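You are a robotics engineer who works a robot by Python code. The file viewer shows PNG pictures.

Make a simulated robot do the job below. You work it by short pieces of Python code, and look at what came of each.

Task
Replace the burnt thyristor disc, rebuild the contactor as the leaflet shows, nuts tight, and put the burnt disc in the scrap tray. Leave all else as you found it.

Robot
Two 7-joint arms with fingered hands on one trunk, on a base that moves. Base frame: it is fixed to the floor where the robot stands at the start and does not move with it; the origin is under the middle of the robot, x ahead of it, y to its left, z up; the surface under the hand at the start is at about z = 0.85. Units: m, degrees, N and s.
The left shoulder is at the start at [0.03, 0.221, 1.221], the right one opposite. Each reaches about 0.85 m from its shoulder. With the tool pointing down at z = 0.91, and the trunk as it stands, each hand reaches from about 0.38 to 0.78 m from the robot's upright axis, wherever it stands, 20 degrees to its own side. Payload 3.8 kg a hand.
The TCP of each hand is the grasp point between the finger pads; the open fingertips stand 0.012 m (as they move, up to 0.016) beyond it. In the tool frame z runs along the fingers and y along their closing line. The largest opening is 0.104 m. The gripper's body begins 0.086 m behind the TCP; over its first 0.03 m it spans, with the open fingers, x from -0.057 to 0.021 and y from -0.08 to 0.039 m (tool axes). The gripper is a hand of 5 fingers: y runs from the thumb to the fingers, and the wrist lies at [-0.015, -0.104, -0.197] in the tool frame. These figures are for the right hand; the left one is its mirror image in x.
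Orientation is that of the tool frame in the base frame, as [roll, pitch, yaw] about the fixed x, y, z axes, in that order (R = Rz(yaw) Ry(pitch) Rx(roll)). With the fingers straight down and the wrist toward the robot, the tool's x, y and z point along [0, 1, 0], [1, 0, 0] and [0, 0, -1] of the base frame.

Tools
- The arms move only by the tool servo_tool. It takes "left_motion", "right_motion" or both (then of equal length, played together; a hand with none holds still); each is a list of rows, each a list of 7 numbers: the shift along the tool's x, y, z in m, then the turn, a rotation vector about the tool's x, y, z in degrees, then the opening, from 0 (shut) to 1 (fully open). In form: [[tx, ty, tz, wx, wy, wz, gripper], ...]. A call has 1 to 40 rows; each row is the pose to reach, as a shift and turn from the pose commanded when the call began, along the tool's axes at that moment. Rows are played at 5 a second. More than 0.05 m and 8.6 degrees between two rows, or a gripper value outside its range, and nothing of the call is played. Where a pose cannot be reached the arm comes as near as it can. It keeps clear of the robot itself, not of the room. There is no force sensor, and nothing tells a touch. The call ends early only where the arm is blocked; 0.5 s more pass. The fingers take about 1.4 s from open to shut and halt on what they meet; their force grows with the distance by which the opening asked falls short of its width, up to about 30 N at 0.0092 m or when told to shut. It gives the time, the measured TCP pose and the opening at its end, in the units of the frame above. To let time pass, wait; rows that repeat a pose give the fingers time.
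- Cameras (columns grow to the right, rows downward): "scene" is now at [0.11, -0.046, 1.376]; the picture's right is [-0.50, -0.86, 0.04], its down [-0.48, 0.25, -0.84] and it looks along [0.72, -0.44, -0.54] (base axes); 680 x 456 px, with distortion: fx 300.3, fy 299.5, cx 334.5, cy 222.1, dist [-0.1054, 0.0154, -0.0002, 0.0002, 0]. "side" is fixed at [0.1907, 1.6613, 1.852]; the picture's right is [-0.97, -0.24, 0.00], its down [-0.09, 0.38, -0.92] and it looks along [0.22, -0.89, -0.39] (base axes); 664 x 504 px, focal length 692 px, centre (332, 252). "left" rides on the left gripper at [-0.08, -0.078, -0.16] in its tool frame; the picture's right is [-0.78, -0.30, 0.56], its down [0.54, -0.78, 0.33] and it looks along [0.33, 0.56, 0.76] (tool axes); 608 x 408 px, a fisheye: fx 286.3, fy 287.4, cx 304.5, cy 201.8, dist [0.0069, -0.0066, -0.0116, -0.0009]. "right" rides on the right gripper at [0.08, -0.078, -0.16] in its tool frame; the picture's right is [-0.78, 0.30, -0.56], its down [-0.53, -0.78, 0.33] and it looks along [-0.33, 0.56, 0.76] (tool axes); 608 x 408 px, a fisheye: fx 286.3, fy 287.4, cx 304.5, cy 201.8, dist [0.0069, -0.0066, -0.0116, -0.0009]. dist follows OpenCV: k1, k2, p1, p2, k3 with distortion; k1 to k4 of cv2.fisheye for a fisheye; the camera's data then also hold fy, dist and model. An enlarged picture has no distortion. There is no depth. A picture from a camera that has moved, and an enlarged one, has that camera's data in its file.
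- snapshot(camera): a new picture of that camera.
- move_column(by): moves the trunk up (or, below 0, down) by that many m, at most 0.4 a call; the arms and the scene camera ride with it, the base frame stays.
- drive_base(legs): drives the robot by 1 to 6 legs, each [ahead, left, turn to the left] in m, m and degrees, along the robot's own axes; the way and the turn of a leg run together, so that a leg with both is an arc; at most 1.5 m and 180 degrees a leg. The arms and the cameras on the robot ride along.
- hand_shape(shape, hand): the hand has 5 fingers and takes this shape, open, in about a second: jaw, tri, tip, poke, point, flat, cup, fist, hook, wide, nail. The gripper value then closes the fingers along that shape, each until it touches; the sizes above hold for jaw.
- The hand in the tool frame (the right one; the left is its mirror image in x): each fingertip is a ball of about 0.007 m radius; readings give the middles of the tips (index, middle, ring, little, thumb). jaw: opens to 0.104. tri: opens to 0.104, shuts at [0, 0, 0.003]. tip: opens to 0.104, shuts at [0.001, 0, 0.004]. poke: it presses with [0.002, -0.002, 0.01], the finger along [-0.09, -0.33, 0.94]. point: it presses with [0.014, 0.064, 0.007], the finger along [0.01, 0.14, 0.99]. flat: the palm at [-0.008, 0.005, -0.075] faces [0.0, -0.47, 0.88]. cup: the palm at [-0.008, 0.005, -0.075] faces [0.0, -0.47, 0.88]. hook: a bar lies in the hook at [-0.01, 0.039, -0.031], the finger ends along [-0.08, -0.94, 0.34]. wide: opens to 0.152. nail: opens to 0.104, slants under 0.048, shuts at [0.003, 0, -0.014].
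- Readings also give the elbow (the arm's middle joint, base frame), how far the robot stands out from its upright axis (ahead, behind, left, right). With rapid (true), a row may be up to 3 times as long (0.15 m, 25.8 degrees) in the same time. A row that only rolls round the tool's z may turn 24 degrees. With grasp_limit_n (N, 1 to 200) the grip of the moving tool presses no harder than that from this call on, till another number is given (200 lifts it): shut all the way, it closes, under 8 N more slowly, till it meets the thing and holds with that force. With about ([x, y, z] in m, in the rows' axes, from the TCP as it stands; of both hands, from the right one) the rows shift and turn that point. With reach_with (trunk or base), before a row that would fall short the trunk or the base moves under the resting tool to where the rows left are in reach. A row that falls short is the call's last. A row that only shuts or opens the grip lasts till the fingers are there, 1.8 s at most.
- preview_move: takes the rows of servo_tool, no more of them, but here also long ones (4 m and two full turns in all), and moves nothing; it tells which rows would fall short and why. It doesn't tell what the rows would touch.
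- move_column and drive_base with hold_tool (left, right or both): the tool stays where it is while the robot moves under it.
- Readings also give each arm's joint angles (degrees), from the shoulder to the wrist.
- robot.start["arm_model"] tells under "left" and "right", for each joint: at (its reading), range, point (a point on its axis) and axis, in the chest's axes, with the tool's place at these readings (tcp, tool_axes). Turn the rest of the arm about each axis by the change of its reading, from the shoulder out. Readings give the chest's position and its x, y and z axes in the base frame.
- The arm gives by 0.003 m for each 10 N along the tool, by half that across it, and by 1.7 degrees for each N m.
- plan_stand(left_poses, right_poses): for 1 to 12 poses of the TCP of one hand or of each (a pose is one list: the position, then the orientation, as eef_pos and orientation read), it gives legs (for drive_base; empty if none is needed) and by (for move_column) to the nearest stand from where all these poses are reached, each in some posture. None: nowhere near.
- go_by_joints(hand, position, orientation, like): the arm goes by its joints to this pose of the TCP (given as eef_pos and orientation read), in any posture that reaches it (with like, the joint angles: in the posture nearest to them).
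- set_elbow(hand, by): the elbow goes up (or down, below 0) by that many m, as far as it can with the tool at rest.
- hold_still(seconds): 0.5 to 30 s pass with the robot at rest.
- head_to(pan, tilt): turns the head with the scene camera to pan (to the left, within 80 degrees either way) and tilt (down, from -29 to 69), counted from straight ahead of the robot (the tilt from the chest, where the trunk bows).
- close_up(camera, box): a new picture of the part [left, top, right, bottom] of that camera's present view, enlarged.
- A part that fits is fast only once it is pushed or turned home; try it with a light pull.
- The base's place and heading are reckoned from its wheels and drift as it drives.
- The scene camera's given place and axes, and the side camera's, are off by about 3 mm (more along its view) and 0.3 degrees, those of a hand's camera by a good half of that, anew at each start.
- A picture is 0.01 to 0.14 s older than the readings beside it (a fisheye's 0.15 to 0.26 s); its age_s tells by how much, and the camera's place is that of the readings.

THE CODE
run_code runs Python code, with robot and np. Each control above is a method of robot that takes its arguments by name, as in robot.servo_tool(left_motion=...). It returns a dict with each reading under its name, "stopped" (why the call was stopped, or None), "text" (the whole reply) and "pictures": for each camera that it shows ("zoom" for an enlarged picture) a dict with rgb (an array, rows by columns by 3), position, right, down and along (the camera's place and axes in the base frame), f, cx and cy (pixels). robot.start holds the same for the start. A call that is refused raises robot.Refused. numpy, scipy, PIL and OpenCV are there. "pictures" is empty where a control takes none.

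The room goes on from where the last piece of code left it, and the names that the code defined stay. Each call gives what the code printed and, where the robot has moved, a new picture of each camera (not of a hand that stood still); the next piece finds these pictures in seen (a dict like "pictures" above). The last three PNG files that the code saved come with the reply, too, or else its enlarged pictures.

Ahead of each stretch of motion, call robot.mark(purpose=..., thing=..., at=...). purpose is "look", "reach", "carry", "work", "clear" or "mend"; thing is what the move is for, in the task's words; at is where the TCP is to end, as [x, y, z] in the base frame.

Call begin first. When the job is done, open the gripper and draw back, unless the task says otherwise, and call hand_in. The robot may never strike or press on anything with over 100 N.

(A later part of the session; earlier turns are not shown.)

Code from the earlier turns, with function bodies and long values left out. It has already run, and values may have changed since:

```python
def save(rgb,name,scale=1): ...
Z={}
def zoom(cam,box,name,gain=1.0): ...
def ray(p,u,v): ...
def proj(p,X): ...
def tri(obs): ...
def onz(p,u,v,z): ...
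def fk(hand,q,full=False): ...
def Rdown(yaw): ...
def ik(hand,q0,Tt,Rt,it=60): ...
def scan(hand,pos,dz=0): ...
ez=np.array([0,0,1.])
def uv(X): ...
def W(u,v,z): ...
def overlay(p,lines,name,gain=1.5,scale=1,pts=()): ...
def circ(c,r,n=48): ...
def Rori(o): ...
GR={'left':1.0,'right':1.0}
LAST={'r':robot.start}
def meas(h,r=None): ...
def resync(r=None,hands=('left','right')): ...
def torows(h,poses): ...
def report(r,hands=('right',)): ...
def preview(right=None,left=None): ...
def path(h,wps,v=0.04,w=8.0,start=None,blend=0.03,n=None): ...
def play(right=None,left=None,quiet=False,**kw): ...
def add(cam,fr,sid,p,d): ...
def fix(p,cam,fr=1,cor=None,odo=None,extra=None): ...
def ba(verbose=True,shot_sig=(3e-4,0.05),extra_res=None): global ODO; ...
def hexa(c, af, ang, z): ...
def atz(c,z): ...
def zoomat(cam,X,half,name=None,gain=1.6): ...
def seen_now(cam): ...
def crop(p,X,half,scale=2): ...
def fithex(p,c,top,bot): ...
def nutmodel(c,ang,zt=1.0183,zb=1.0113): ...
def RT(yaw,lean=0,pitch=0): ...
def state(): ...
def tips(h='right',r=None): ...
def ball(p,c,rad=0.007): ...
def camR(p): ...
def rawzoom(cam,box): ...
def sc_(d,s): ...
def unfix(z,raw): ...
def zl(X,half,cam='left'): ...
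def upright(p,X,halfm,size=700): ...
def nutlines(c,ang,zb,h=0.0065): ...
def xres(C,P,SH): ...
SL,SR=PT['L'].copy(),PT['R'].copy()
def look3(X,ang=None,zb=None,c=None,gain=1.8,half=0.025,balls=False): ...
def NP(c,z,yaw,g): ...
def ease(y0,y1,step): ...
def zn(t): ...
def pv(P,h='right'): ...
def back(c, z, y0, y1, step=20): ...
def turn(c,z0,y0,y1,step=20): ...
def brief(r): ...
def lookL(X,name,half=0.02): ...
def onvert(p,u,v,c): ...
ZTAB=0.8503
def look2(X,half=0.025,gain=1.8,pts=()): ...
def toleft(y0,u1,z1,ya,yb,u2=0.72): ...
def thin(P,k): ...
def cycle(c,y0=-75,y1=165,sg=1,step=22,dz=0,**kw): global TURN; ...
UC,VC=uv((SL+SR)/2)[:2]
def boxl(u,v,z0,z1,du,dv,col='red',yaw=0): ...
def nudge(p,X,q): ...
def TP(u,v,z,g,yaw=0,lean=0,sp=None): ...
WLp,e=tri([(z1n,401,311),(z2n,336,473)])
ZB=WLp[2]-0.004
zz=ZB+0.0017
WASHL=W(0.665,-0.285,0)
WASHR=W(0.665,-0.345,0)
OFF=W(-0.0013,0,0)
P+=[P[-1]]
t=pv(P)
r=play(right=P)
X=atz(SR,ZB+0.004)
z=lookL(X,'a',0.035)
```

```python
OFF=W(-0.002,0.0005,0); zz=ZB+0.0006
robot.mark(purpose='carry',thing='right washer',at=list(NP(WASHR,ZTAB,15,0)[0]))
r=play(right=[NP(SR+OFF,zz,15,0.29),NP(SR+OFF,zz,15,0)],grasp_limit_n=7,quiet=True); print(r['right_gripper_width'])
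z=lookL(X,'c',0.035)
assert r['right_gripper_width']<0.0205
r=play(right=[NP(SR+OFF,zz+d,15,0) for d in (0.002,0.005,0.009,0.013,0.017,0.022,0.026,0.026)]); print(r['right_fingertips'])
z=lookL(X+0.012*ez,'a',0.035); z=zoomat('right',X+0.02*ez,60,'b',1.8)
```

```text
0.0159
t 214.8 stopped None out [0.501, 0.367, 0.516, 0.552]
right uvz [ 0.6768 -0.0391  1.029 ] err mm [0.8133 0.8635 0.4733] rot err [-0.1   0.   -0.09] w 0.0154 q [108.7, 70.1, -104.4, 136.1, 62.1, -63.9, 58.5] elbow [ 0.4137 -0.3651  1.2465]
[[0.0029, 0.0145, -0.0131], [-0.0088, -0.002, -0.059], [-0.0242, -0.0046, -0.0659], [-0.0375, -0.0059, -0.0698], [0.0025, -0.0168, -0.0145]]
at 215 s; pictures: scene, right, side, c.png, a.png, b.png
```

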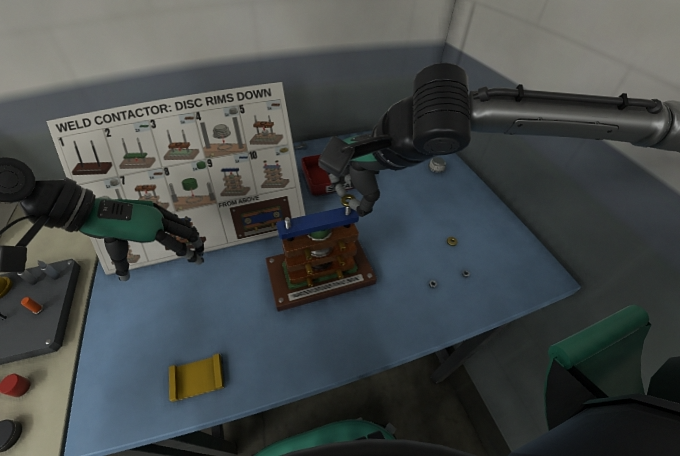

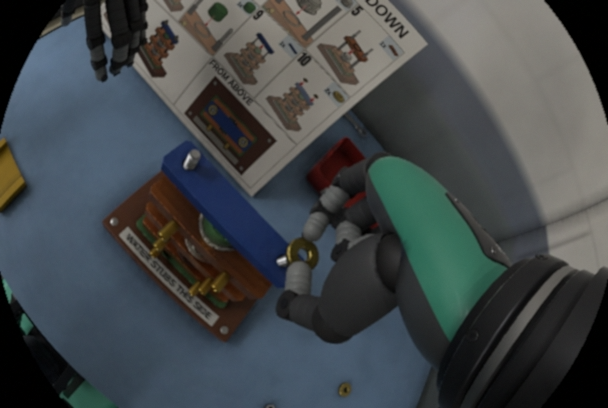

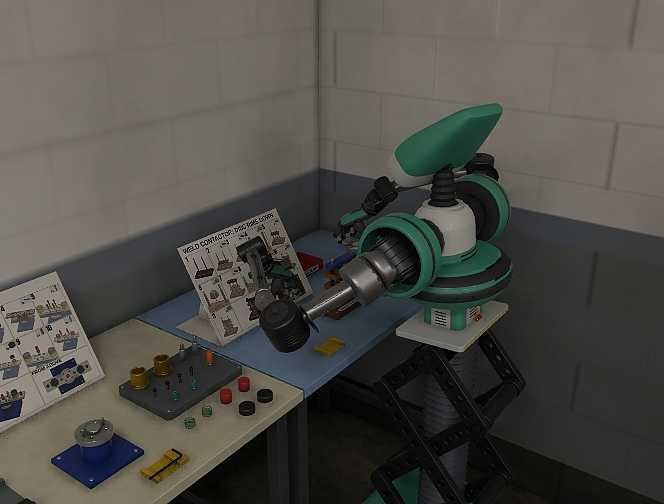

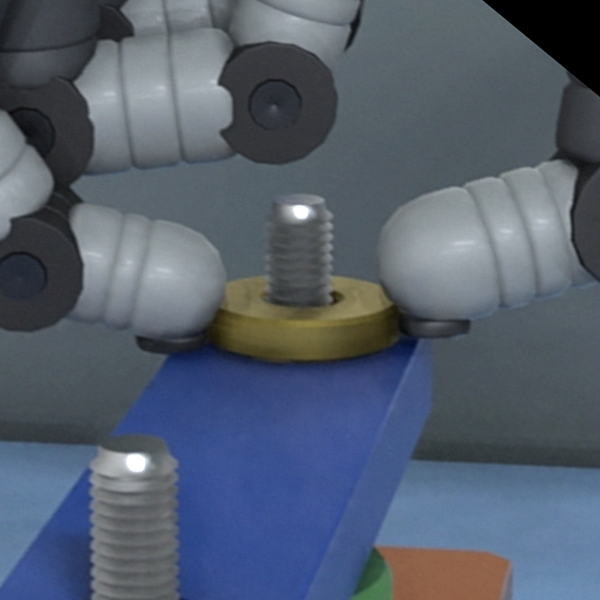

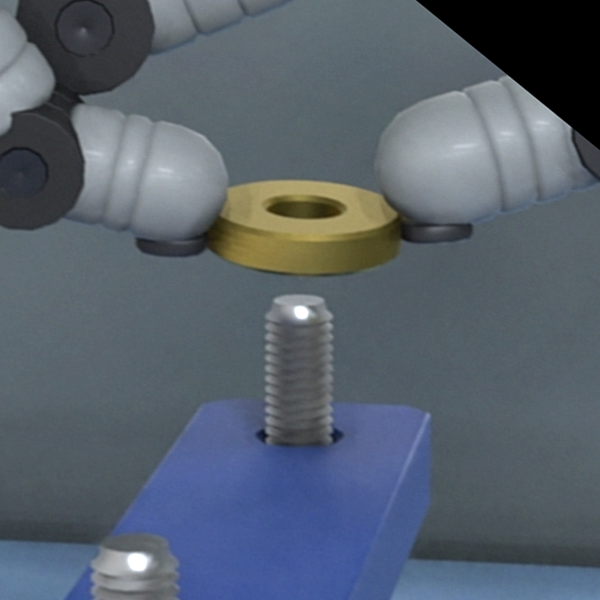

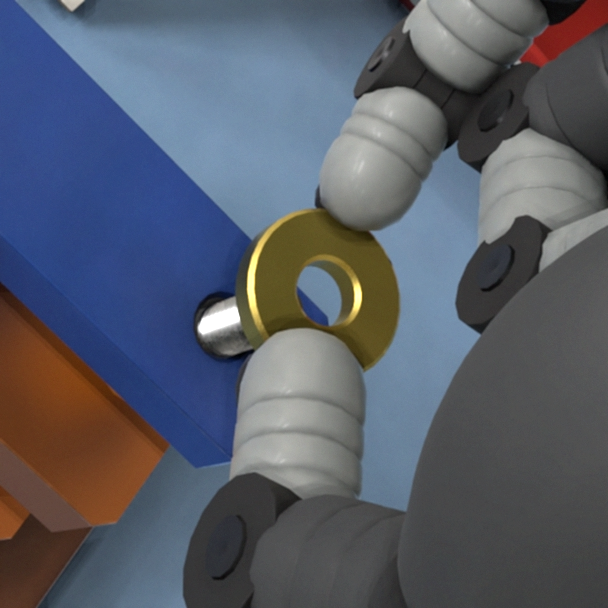

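```python
P=path('right',[NP(W(0.69,-0.14,0),1.035,15,0),NP(W(0.68,-0.29,0),0.95,15,0),NP(WASHR,0.885,15,0),NP(WASHR,ZTAB+0.01,15,0)+(0.015,),NP(WASHR,ZTAB+0.0003,15,0)+(0.005,)],v=0.035); P+=[P[-1]]
t=pv(P); print(len(P),t); assert t.startswith('every')
r=play(right=P)
assert 0.012<r['right_gripper_width']<0.022
robot.mark(purpose='clear',thing='right washer',at=list(NP(WASHR,0.89,15,0)[0]))
r=play(right=[NP(WASHR,ZTAB+0.0003,15,0.31),NP(WASHR,ZTAB+0.012,15,0.31),NP(WASHR+W(0.01,0.015,0),ZTAB+0.04,13,0.35)],quiet=True)
UB=UC-0.0018; VB=VC+0.002; ZBAR=1.0068
robot.mark(purpose='reach',thing='blue clamp bar',at=list(W(UB,VB,ZBAR)))
r=robot.hand_shape(shape='jaw',hand='right'); LAST['r']=r; GR['right']=1.0
P=path('right',[TP(0.715,-0.21,0.94,0.8,8),TP(0.715,-0.10,1.055,0.6,3),TP(UB+0.003,VB-0.01,1.06,0.46),TP(UB,VB,1.035,0.42),TP(UB,VB,ZBAR,0.40,sp=0.012)],v=0.04)
P+=[P[-1]]*2
t=pv(P); print(len(P),t); assert t.startswith('every')
r=play(right=P); print(r['right_fingertips'])
look3(W(UC,VC,1.005),half=0.06,balls=False)
```

```text
16 every row is in reach
t 218.1 stopped None out [0.501, 0.367, 0.516, 0.568]
right uvz [ 0.6677 -0.3464  0.8452] err mm [0.6292 0.631  1.6   ] rot err [-0.2  -0.1   0.11] w 0.0163 q [93.9, 96.5, -119.4, 101.7, 95.5, -24.7, -17.6] elbow [ 0.2825 -0.391   1.2026]
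17 every row is in reach
t 224.7 stopped None out [0.501, 0.367, 0.516, 0.498]
right uvz [0.6753 0.0109 1.0065] err mm [ 1.1921 -0.6254 -0.3   ] rot err [-0.1  -0.2  -0.09] w 0.0416 q [107.5, 53.0, -106.2, 134.7, 54.2, -76.7, 87.8] elbow [ 0.4867 -0.3167  1.2571]
[[0.0065, 0.0288, 0.0042], [-0.0107, 0.0279, 0.0038], [-0.0271, 0.0293, 0.0002], [-0.0425, 0.0312, -0.0127], [-0.0006, -0.0287, 0.0035]]
at 225 s; pictures: scene, right, side, a.png, b.png, c.png
```

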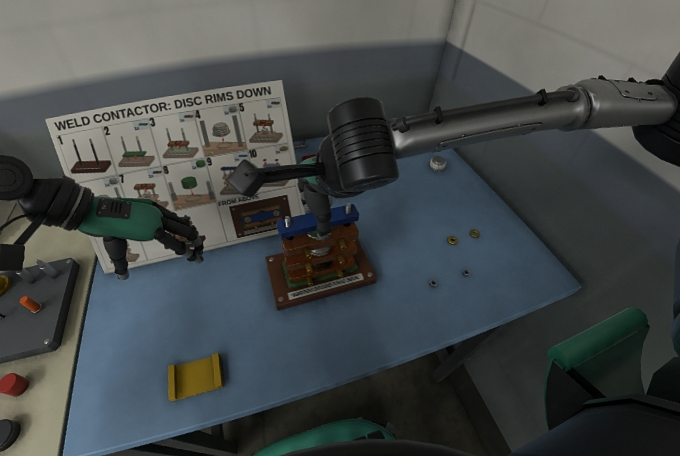

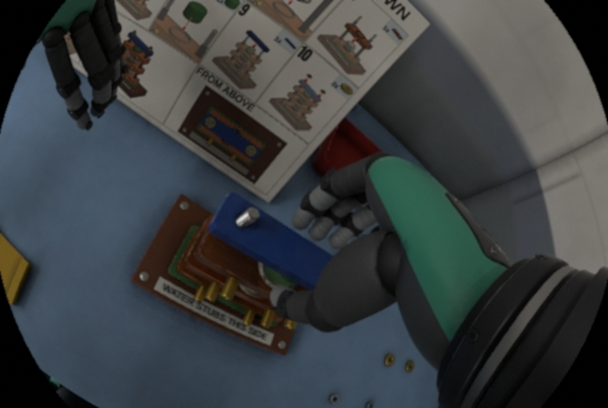

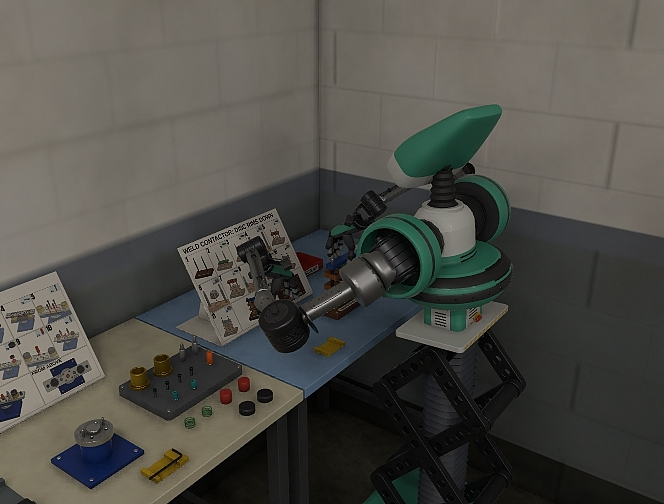

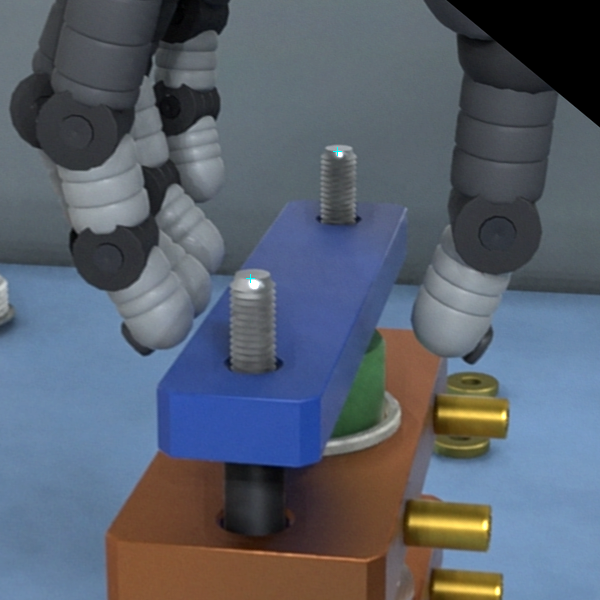

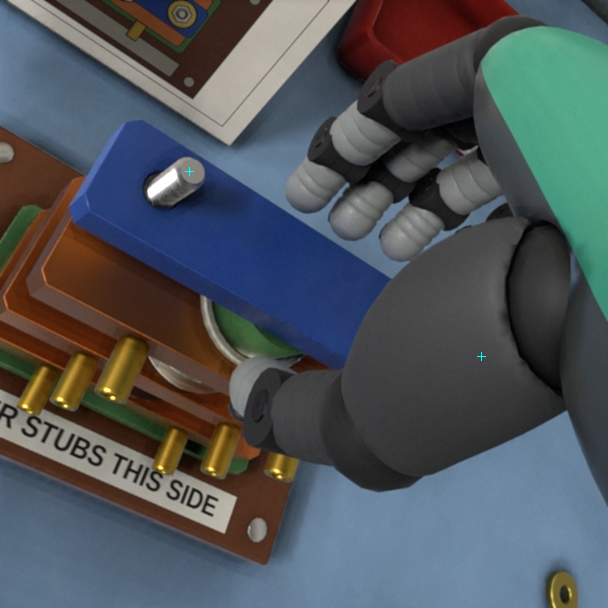

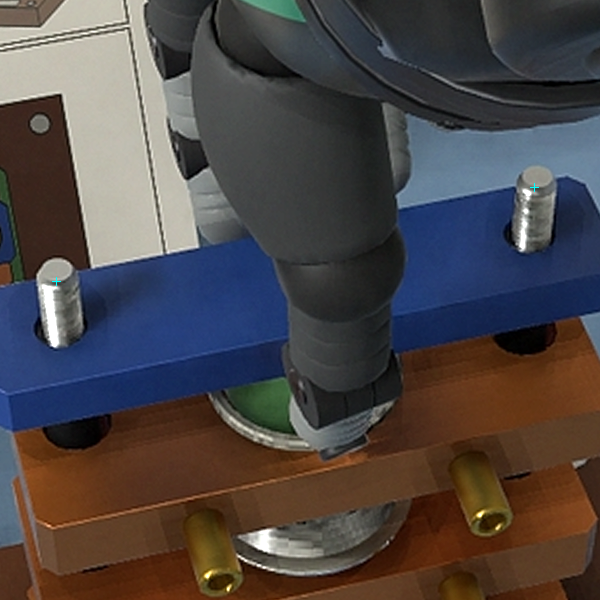

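```python
GB=0.115
robot.mark(purpose='carry',thing='blue clamp bar',at=list(W(0.80,-0.335,0.861)))
r=play(right=[TP(UB,VB,ZBAR,0.30),TP(UB,VB,ZBAR,GB),TP(UB,VB,ZBAR,GB)],grasp_limit_n=200); print(r['right_fingertips'])
r=play(right=[TP(UB,VB,ZBAR+d,GB) for d in (0.002,0.005,0.008,0.011,0.014,0.016,0.016,0.016)]); print(r['right_fingertips'])
look3(W(UC,VC,1.015),half=0.07)
```

```text
t 226.4 stopped None out [0.501, 0.367, 0.516, 0.498]
right uvz [0.6751 0.011  1.0065] err mm [ 0.9297 -0.5198 -0.3   ] rot err [-0.3  -0.2  -0.29] w 0.0228 q [107.5, 53.0, -106.2, 134.8, 54.1, -76.5, 87.7] elbow [ 0.4867 -0.3167  1.2571]
[[0.0047, 0.0189, 0.0035], [-0.0108, 0.0199, 0.0029], [-0.0281, 0.0196, -0.0002], [-0.0424, 0.0188, -0.0115], [0.0002, -0.0171, 0.0027]]
t 228.1 stopped None out [0.501, 0.367, 0.516, 0.499]
right uvz [0.6758 0.0118 1.0215] err mm [ 1.6927  0.2403 -1.3   ] rot err [-0.2  -0.2  -0.29] w 0.0216 q [108.8, 53.4, -104.4, 134.9, 56.9, -77.5, 86.3] elbow [ 0.4861 -0.3194  1.2617]
[[0.0047, 0.0189, 0.0035], [-0.011, 0.0201, 0.0041], [-0.0277, 0.0192, -0.0006], [-0.0424, 0.0188, -0.0115], [0.0002, -0.0171, 0.0027]]
at 228 s; pictures: scene, right, side, a.png, b.png, c.png
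```

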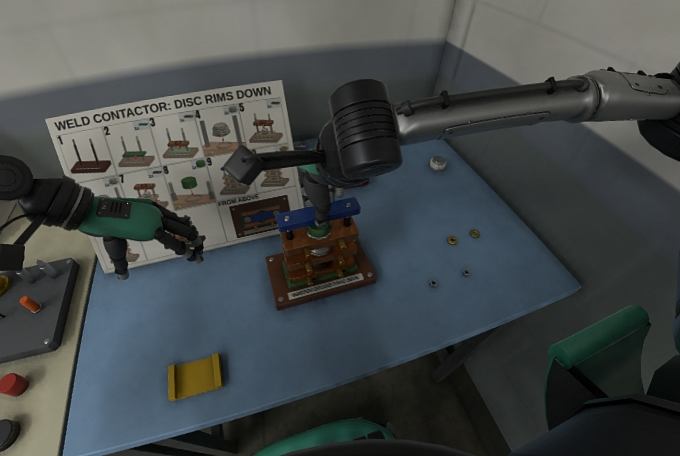

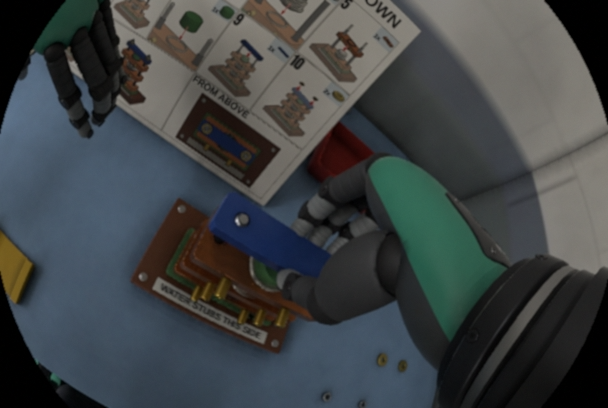

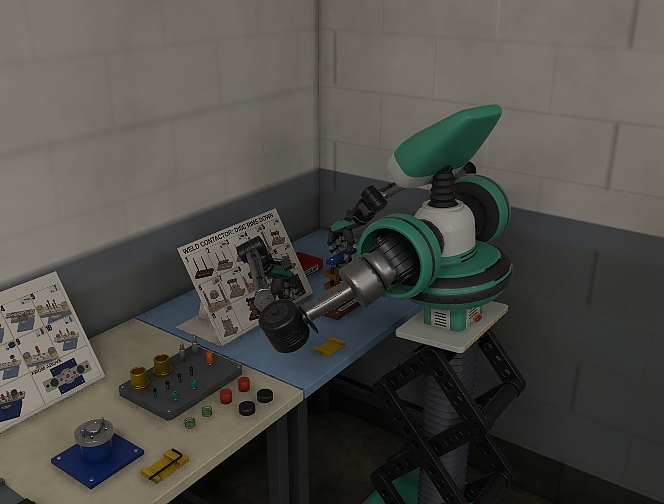

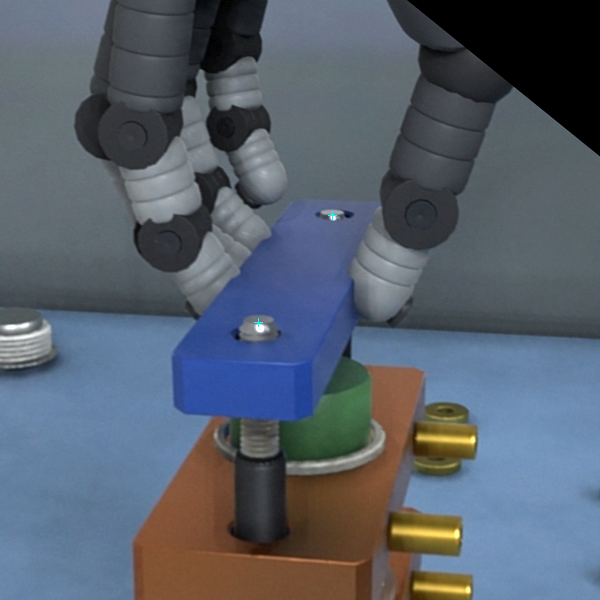

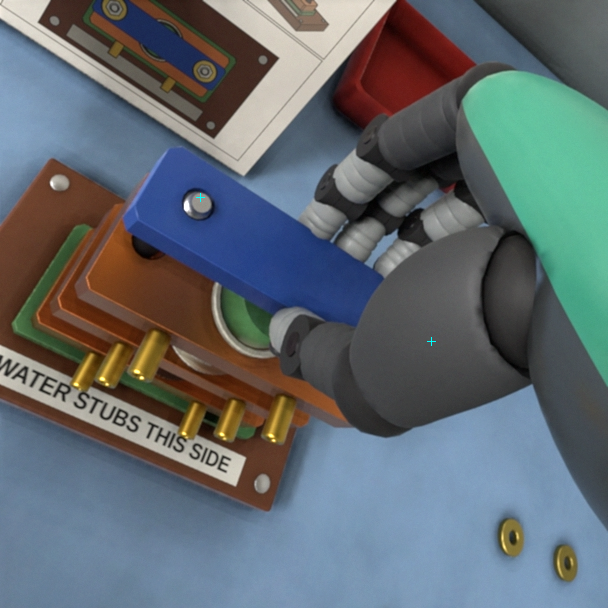

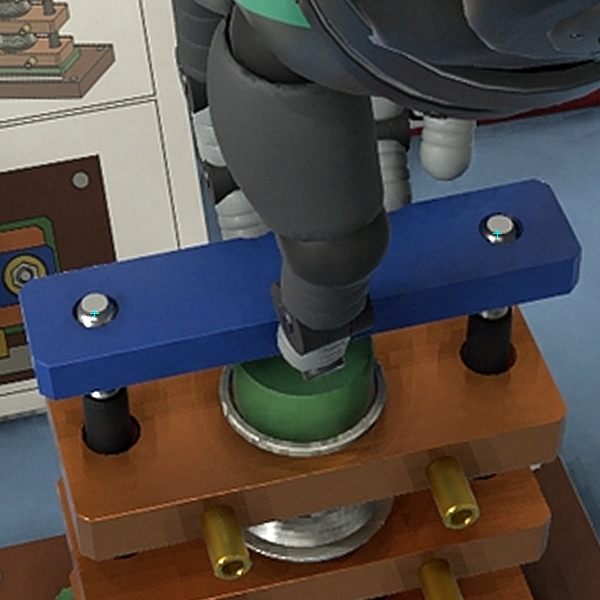

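```python
r=play(right=[TP(UB,VB,ZBAR+d,GB) for d in (0.019,0.022,0.025,0.028,0.032,0.036,0.038,0.038,0.038)]); print(r['right_fingertips'])
look3(W(UC,VC,1.03),half=0.07)
BARUP=dict(Z)
```

```text
t 230.0 stopped None out [0.502, 0.367, 0.516, 0.499]
right uvz [0.6745 0.0102 1.0452] err mm [ 0.3899 -1.2935  0.4   ] rot err [-0.1  -0.2   0.01] w 0.0214 q [110.8, 53.7, -101.7, 134.7, 61.1, -79.3, 84.7] elbow [ 0.4813 -0.3205  1.2709]
[[0.0075, 0.0198, 0.0036], [-0.011, 0.0201, 0.0041], [-0.0277, 0.0192, -0.0006], [-0.0424, 0.0188, -0.0115], [0.001, -0.0165, 0.0022]]
at 230 s; pictures: scene, right, side, a.png, b.png, c.png
```

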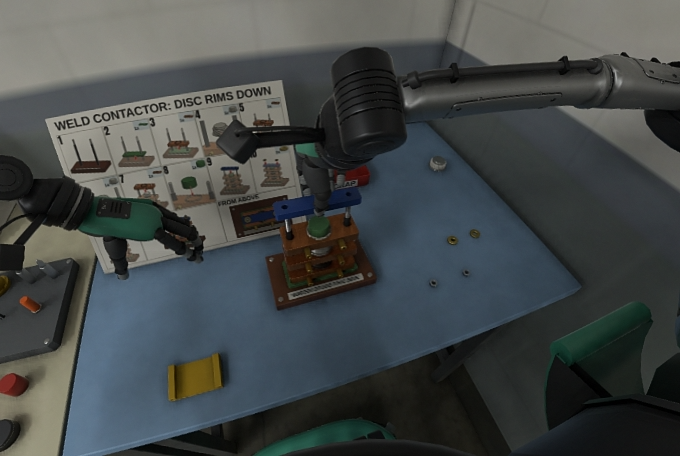

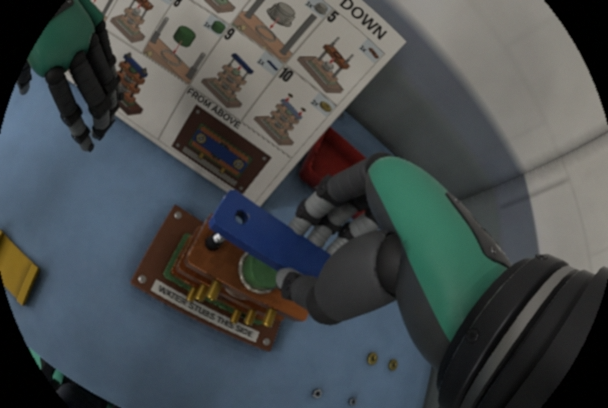

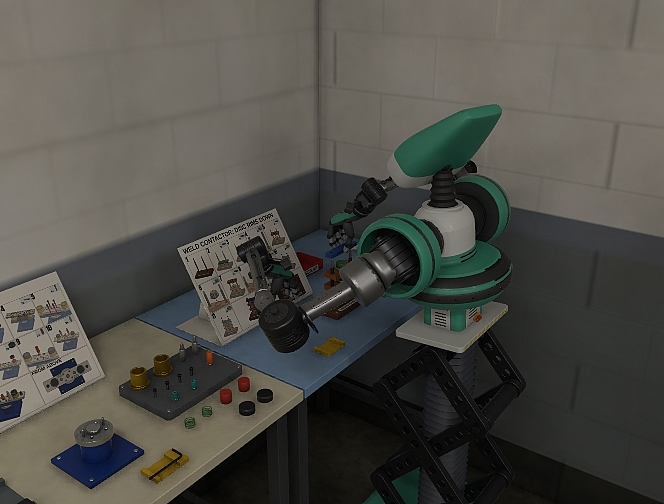

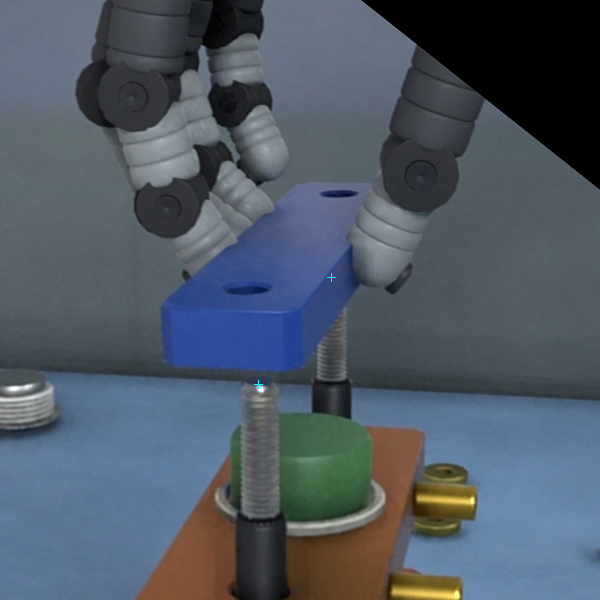

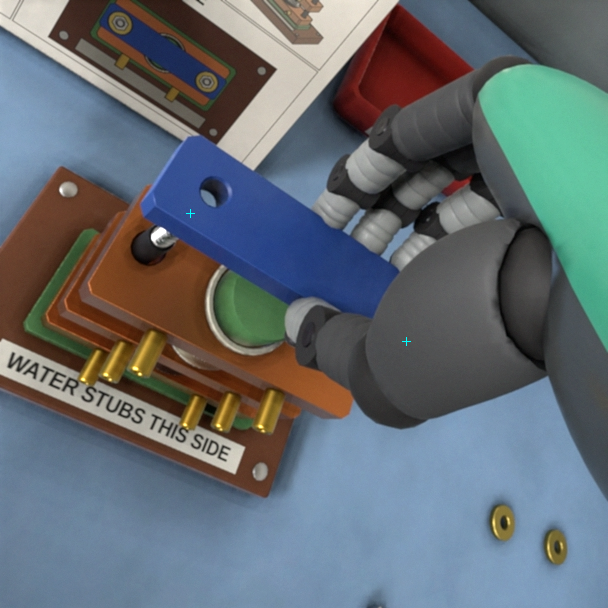

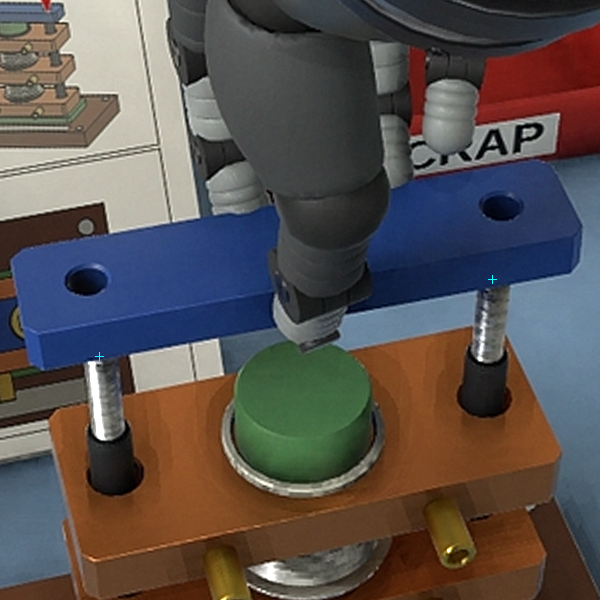

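```python
BARP=(0.79,-0.335)
P=path('right',[TP(0.69,-0.03,1.058,GB),TP(0.73,-0.16,1.04,GB),TP(0.78,-0.30,0.95,GB),TP(*BARP,0.895,GB),TP(*BARP,ZTAB+0.02,GB,sp=0.015),TP(*BARP,ZTAB+0.0098,GB,sp=0.005)],v=0.03); P+=[P[-1]]
t=pv(P); print(len(P),t); assert t.startswith('every')
r=play(right=P); print(r['right_fingertips'])
look2(W(*BARP,0.86),half=0.08)
```

```text
20 every row is in reach
t 234.1 stopped None out [0.59, 0.367, 0.516, 0.554]
right uvz [ 0.7925 -0.3357  0.8619] err mm [ 2.5264 -0.6974  1.8   ] rot err [-0.4  -0.    0.01] w 0.021 q [91.2, 74.6, -114.2, 85.5, 77.2, -26.9, 21.1] elbow [ 0.3913 -0.3739  1.2052]
[[0.0069, 0.0193, 0.0044], [-0.011, 0.0201, 0.0041], [-0.0262, 0.0194, -0.0002], [-0.0415, 0.0172, -0.0121], [0.0001, -0.0166, 0.0024]]
at 234 s; pictures: scene, right, side, b.png, c.png
```

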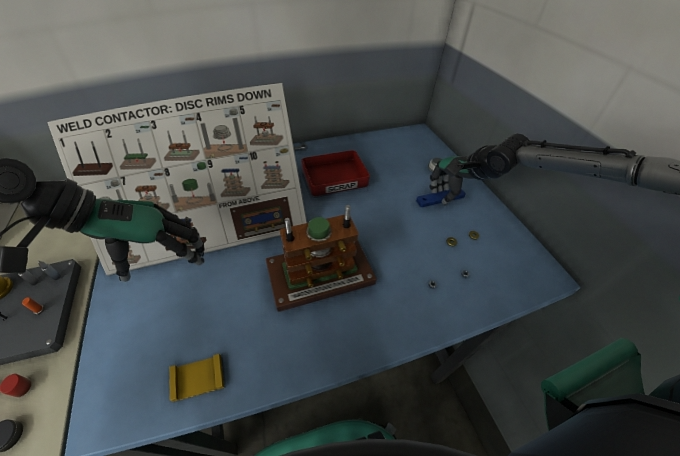

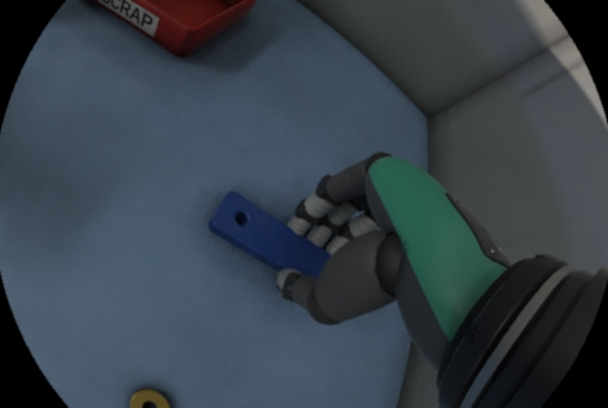

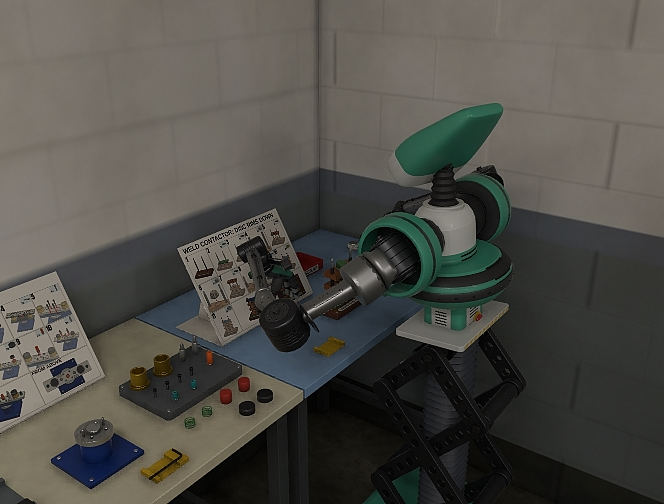

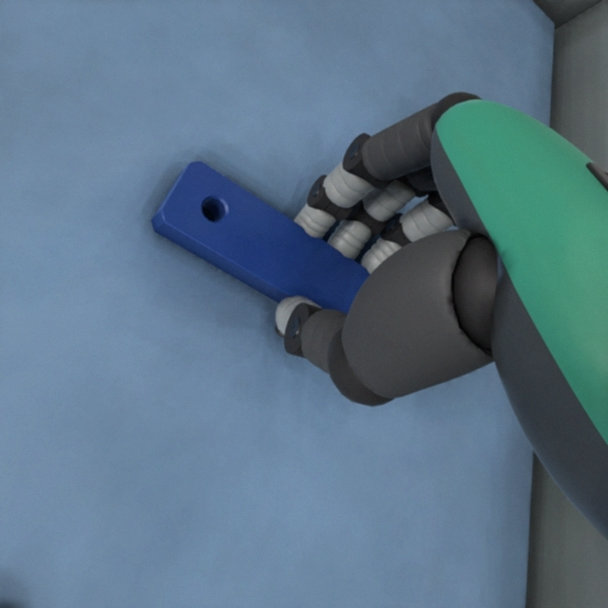

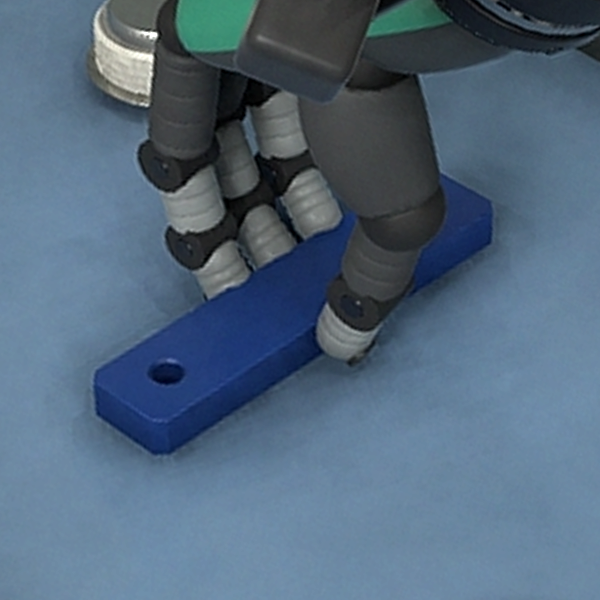

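```python
US=UC-0.002; VS=VC+0.0025; ZSP=0.9945
robot.mark(purpose='reach',thing='green spacer',at=list(W(US,VS,ZSP)))
P=[TP(*BARP,ZTAB+0.0098,0.40)]
P+=path('right',[TP(*BARP,ZTAB+0.035,0.42,sp=0.02),TP(0.76,-0.22,0.96,0.45),TP(0.715,-0.10,1.055,0.47),TP(US+0.003,VS-0.01,1.058,0.47),TP(US,VS,1.03,0.47),TP(US,VS,ZSP,0.46,sp=0.015)],v=0.04,start=P[-1]); P+=[P[-1]]*2
t=pv(P); print(len(P),t); assert t.startswith('every')
r=play(right=P); print(r['right_fingertips'])
look3(W(UC,VC,0.99),half=0.06)
```

```text
19 every row is in reach
t 239.0 stopped None out [0.501, 0.367, 0.517, 0.498]
right uvz [0.6745 0.0114 0.9941] err mm [ 0.6184 -0.5855 -0.4   ] rot err [0.1  0.   0.11] w 0.0482 q [105.2, 52.8, -106.9, 134.3, 51.7, -76.0, 88.5] elbow [ 0.4851 -0.3158  1.252 ]
[[0.0059, 0.0301, 0.0035], [-0.0114, 0.0317, 0.004], [-0.0273, 0.0306, -0.0002], [-0.0418, 0.0327, -0.012], [-0.0005, -0.0322, 0.0031]]
at 239 s; pictures: scene, right, side, a.png, b.png, c.png
```

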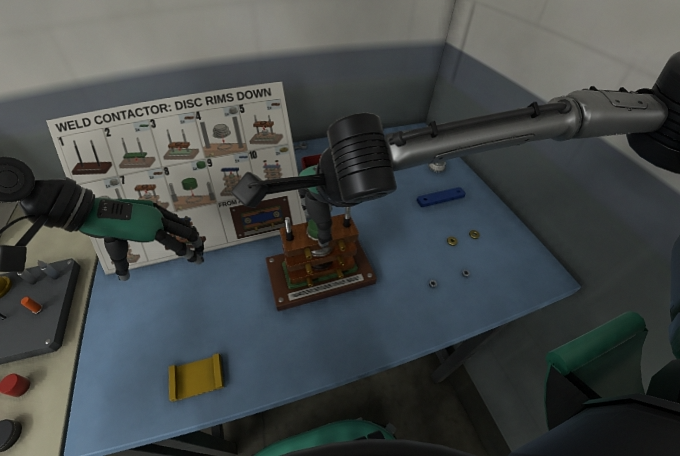

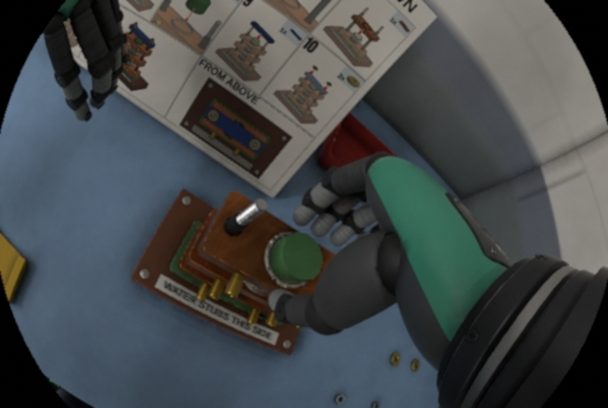

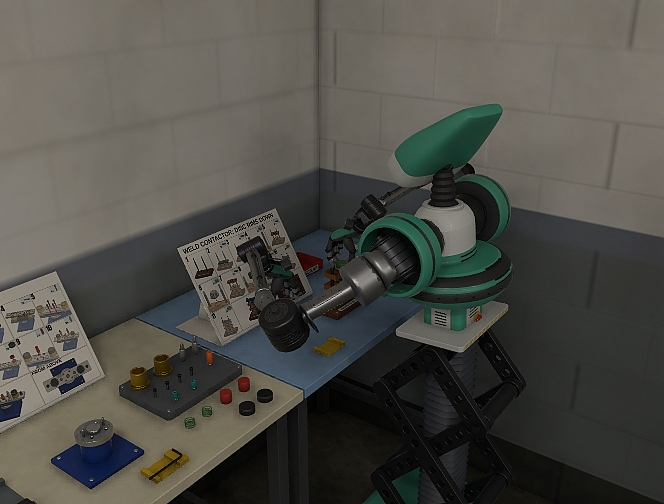

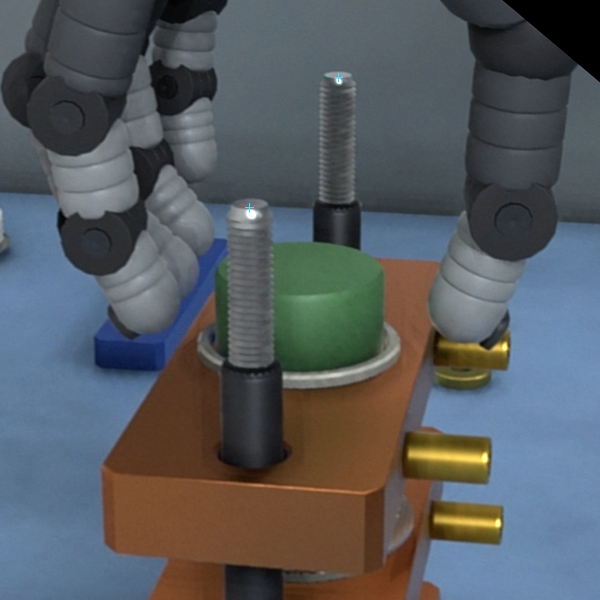

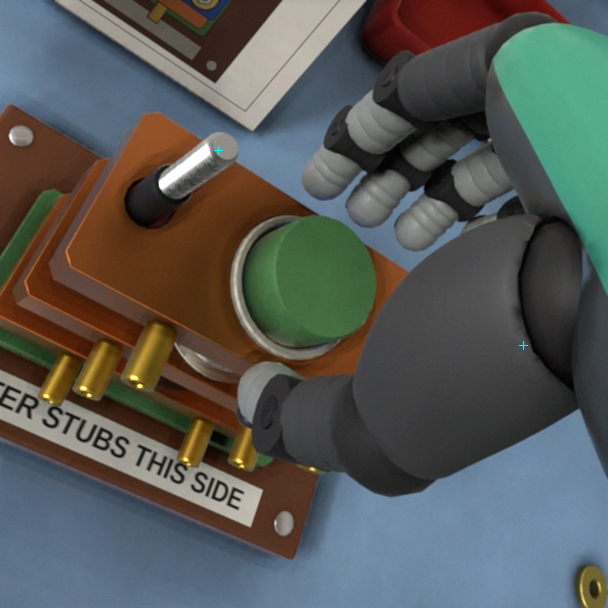

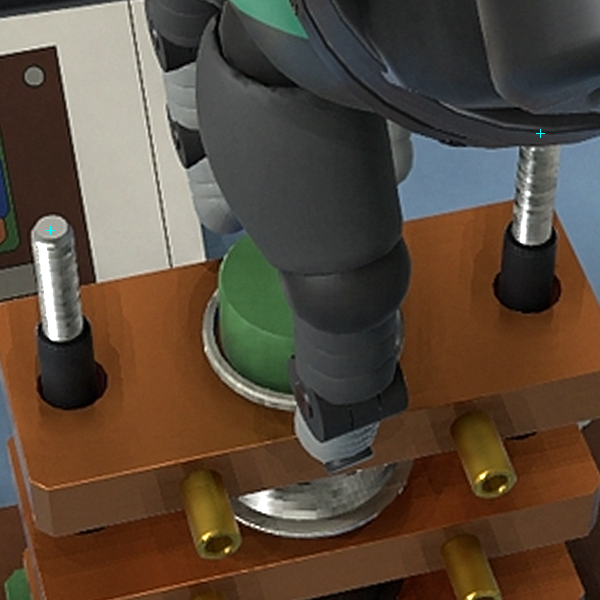

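```python
SPP=(0.575,-0.345); US=UC-0.0012
robot.mark(purpose='carry',thing='green spacer',at=list(W(*SPP,0.865)))
r=play(right=[TP(US,VS,ZSP,0.40),TP(US,VS,ZSP,0.2),TP(US,VS,ZSP,0.2)],grasp_limit_n=18); print(r['right_fingertips'])
REF={}
REF['sp_seat']=rawzoom('right',[245,200,355,310]); save(np.clip(REF['sp_seat']['rgb']*1.8,0,255),'a.png')
assert 0.024<r['right_gripper_width']<0.035
P=path('right',[TP(US,VS,ZSP+0.012,0.2,sp=0.008),TP(US,VS,1.055,0.2,sp=0.025),TP(0.69,-0.04,1.062,0.2),TP(0.69,-0.15,1.04,0.2),TP(0.63,-0.30,0.95,0.2),TP(*SPP,0.90,0.2),TP(*SPP,ZTAB+0.024,0.2,sp=0.015),TP(*SPP,ZTAB+0.0135,0.2,sp=0.005)],v=0.035); P+=[P[-1]]
t=pv(P); print(len(P),t); assert t.startswith('every')
r=play(right=P); print(r['right_fingertips'])
look2(W(*SPP,0.86),half=0.05)
```

```text
t 241.2 stopped None out [0.501, 0.367, 0.517, 0.498]
right uvz [0.6756 0.0115 0.9934] err mm [ 0.8952 -0.5613 -1.1   ] rot err [0.1  0.   0.11] w 0.0272 q [105.2, 52.8, -106.8, 134.1, 51.8, -76.0, 88.3] elbow [ 0.4851 -0.3158  1.252 ]
[[0.0061, 0.019, 0.0036], [-0.0111, 0.0197, 0.0038], [-0.0282, 0.0138, 0.0018], [-0.0428, 0.0162, -0.0116], [0.0, -0.0212, 0.0013]]
22 every row is in reach
t 245.7 stopped None out [0.501, 0.367, 0.516, 0.549]
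right uvz [ 0.5752 -0.3433  0.8648] err mm [0.2124 1.6708 1.    ] rot err [-0.1  -0.3   0.11] w 0.0262 q [99.3, 119.9, -122.2, 122.4, 64.4, -31.7, 11.6] elbow [ 0.1678 -0.3662  1.192 ]
[[0.0061, 0.019, 0.0036], [-0.0111, 0.0197, 0.0038], [-0.0282, 0.0138, 0.0018], [-0.0428, 0.0162, -0.0116], [0.0, -0.0212, 0.0013]]
at 246 s; pictures: scene, right, side, a.png, b.png, c.png
```

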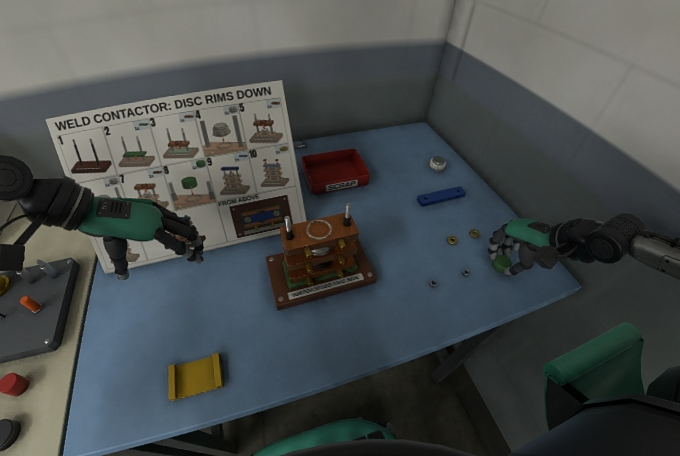

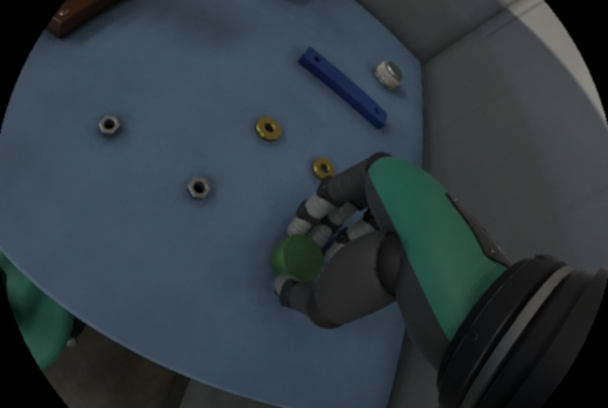

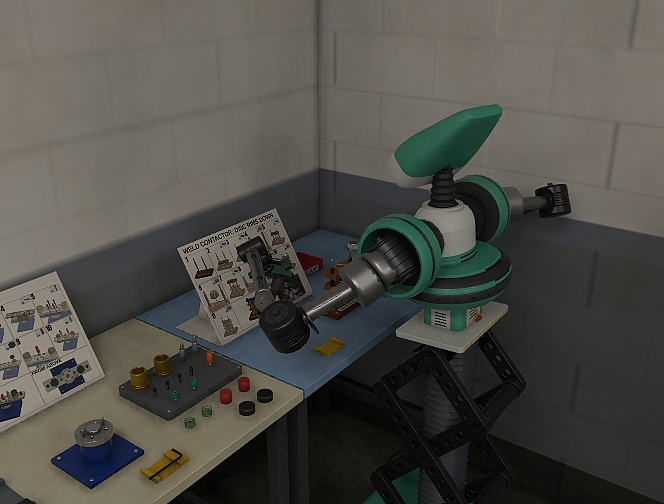

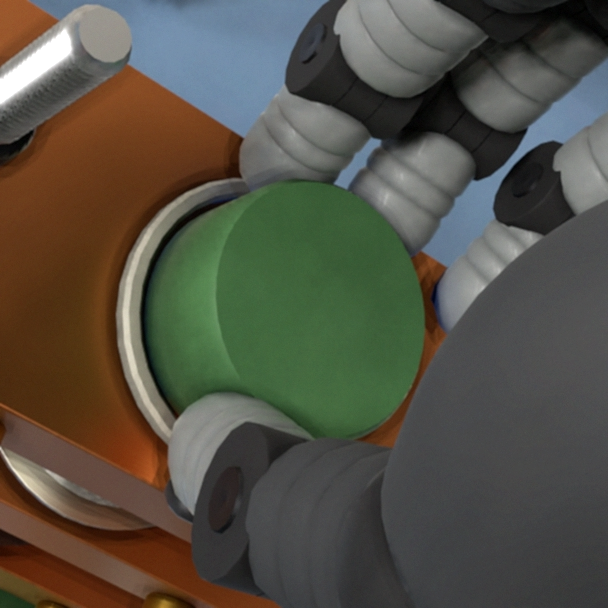

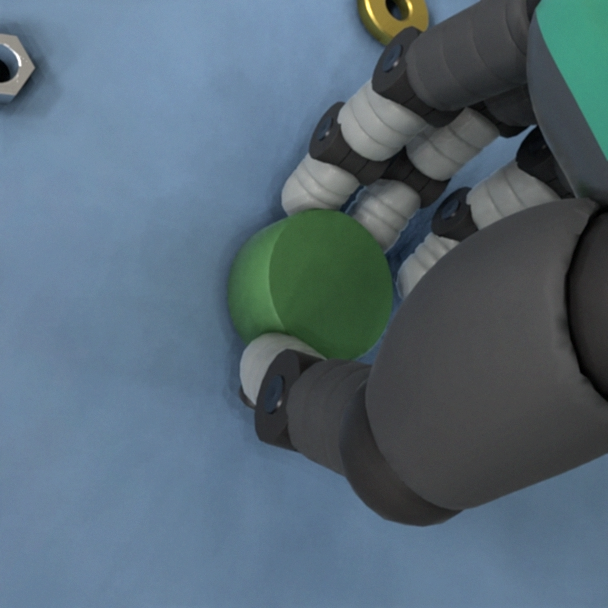

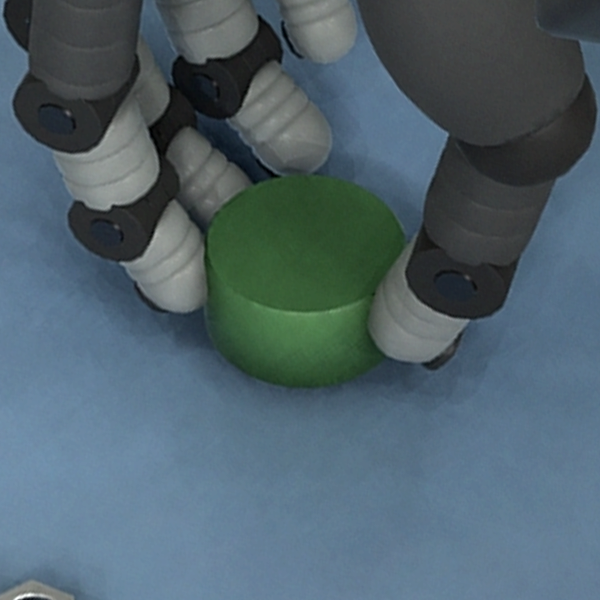

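```python
UK=UC-0.002; VK=VC+0.005; ZK3=0.9757
robot.mark(purpose='reach',thing='top copper block',at=list(W(UK,VK,ZK3)))
P=[TP(*SPP,ZTAB+0.0135,0.46)]
P+=path('right',[TP(*SPP,ZTAB+0.045,0.48,sp=0.02),TP(0.70,-0.22,0.94,0.55),TP(0.715,-0.10,1.055,0.62),TP(UK+0.003,VK-0.01,1.058,0.63),TP(UK,VK,1.02,0.63),TP(UK,VK,ZK3,0.62,sp=0.018)],v=0.04,start=P[-1]); P+=[P[-1]]*2
t=pv(P); print(len(P),t); assert t.startswith('every')
r=play(right=P); print(r['right_fingertips'])
look3(W(UC,VC,1.0),half=0.08)
```

```text
21 every row is in reach
t 251.1 stopped None out [0.501, 0.367, 0.516, 0.493]
right uvz [0.6764 0.0147 0.9753] err mm [ 2.4762  0.2067 -0.4   ] rot err [ 0.1  -0.1   0.11] w 0.0636 q [108.1, 50.4, -113.1, 133.6, 49.7, -73.1, 92.3] elbow [ 0.4938 -0.3069  1.258 ]
[[0.0057, 0.0383, 0.0033], [-0.0107, 0.0395, 0.004], [-0.0283, 0.0401, 0.0008], [-0.0439, 0.0409, -0.0119], [0.0009, -0.0399, 0.0029]]
at 251 s; pictures: scene, right, side, a.png, b.png, c.png
```

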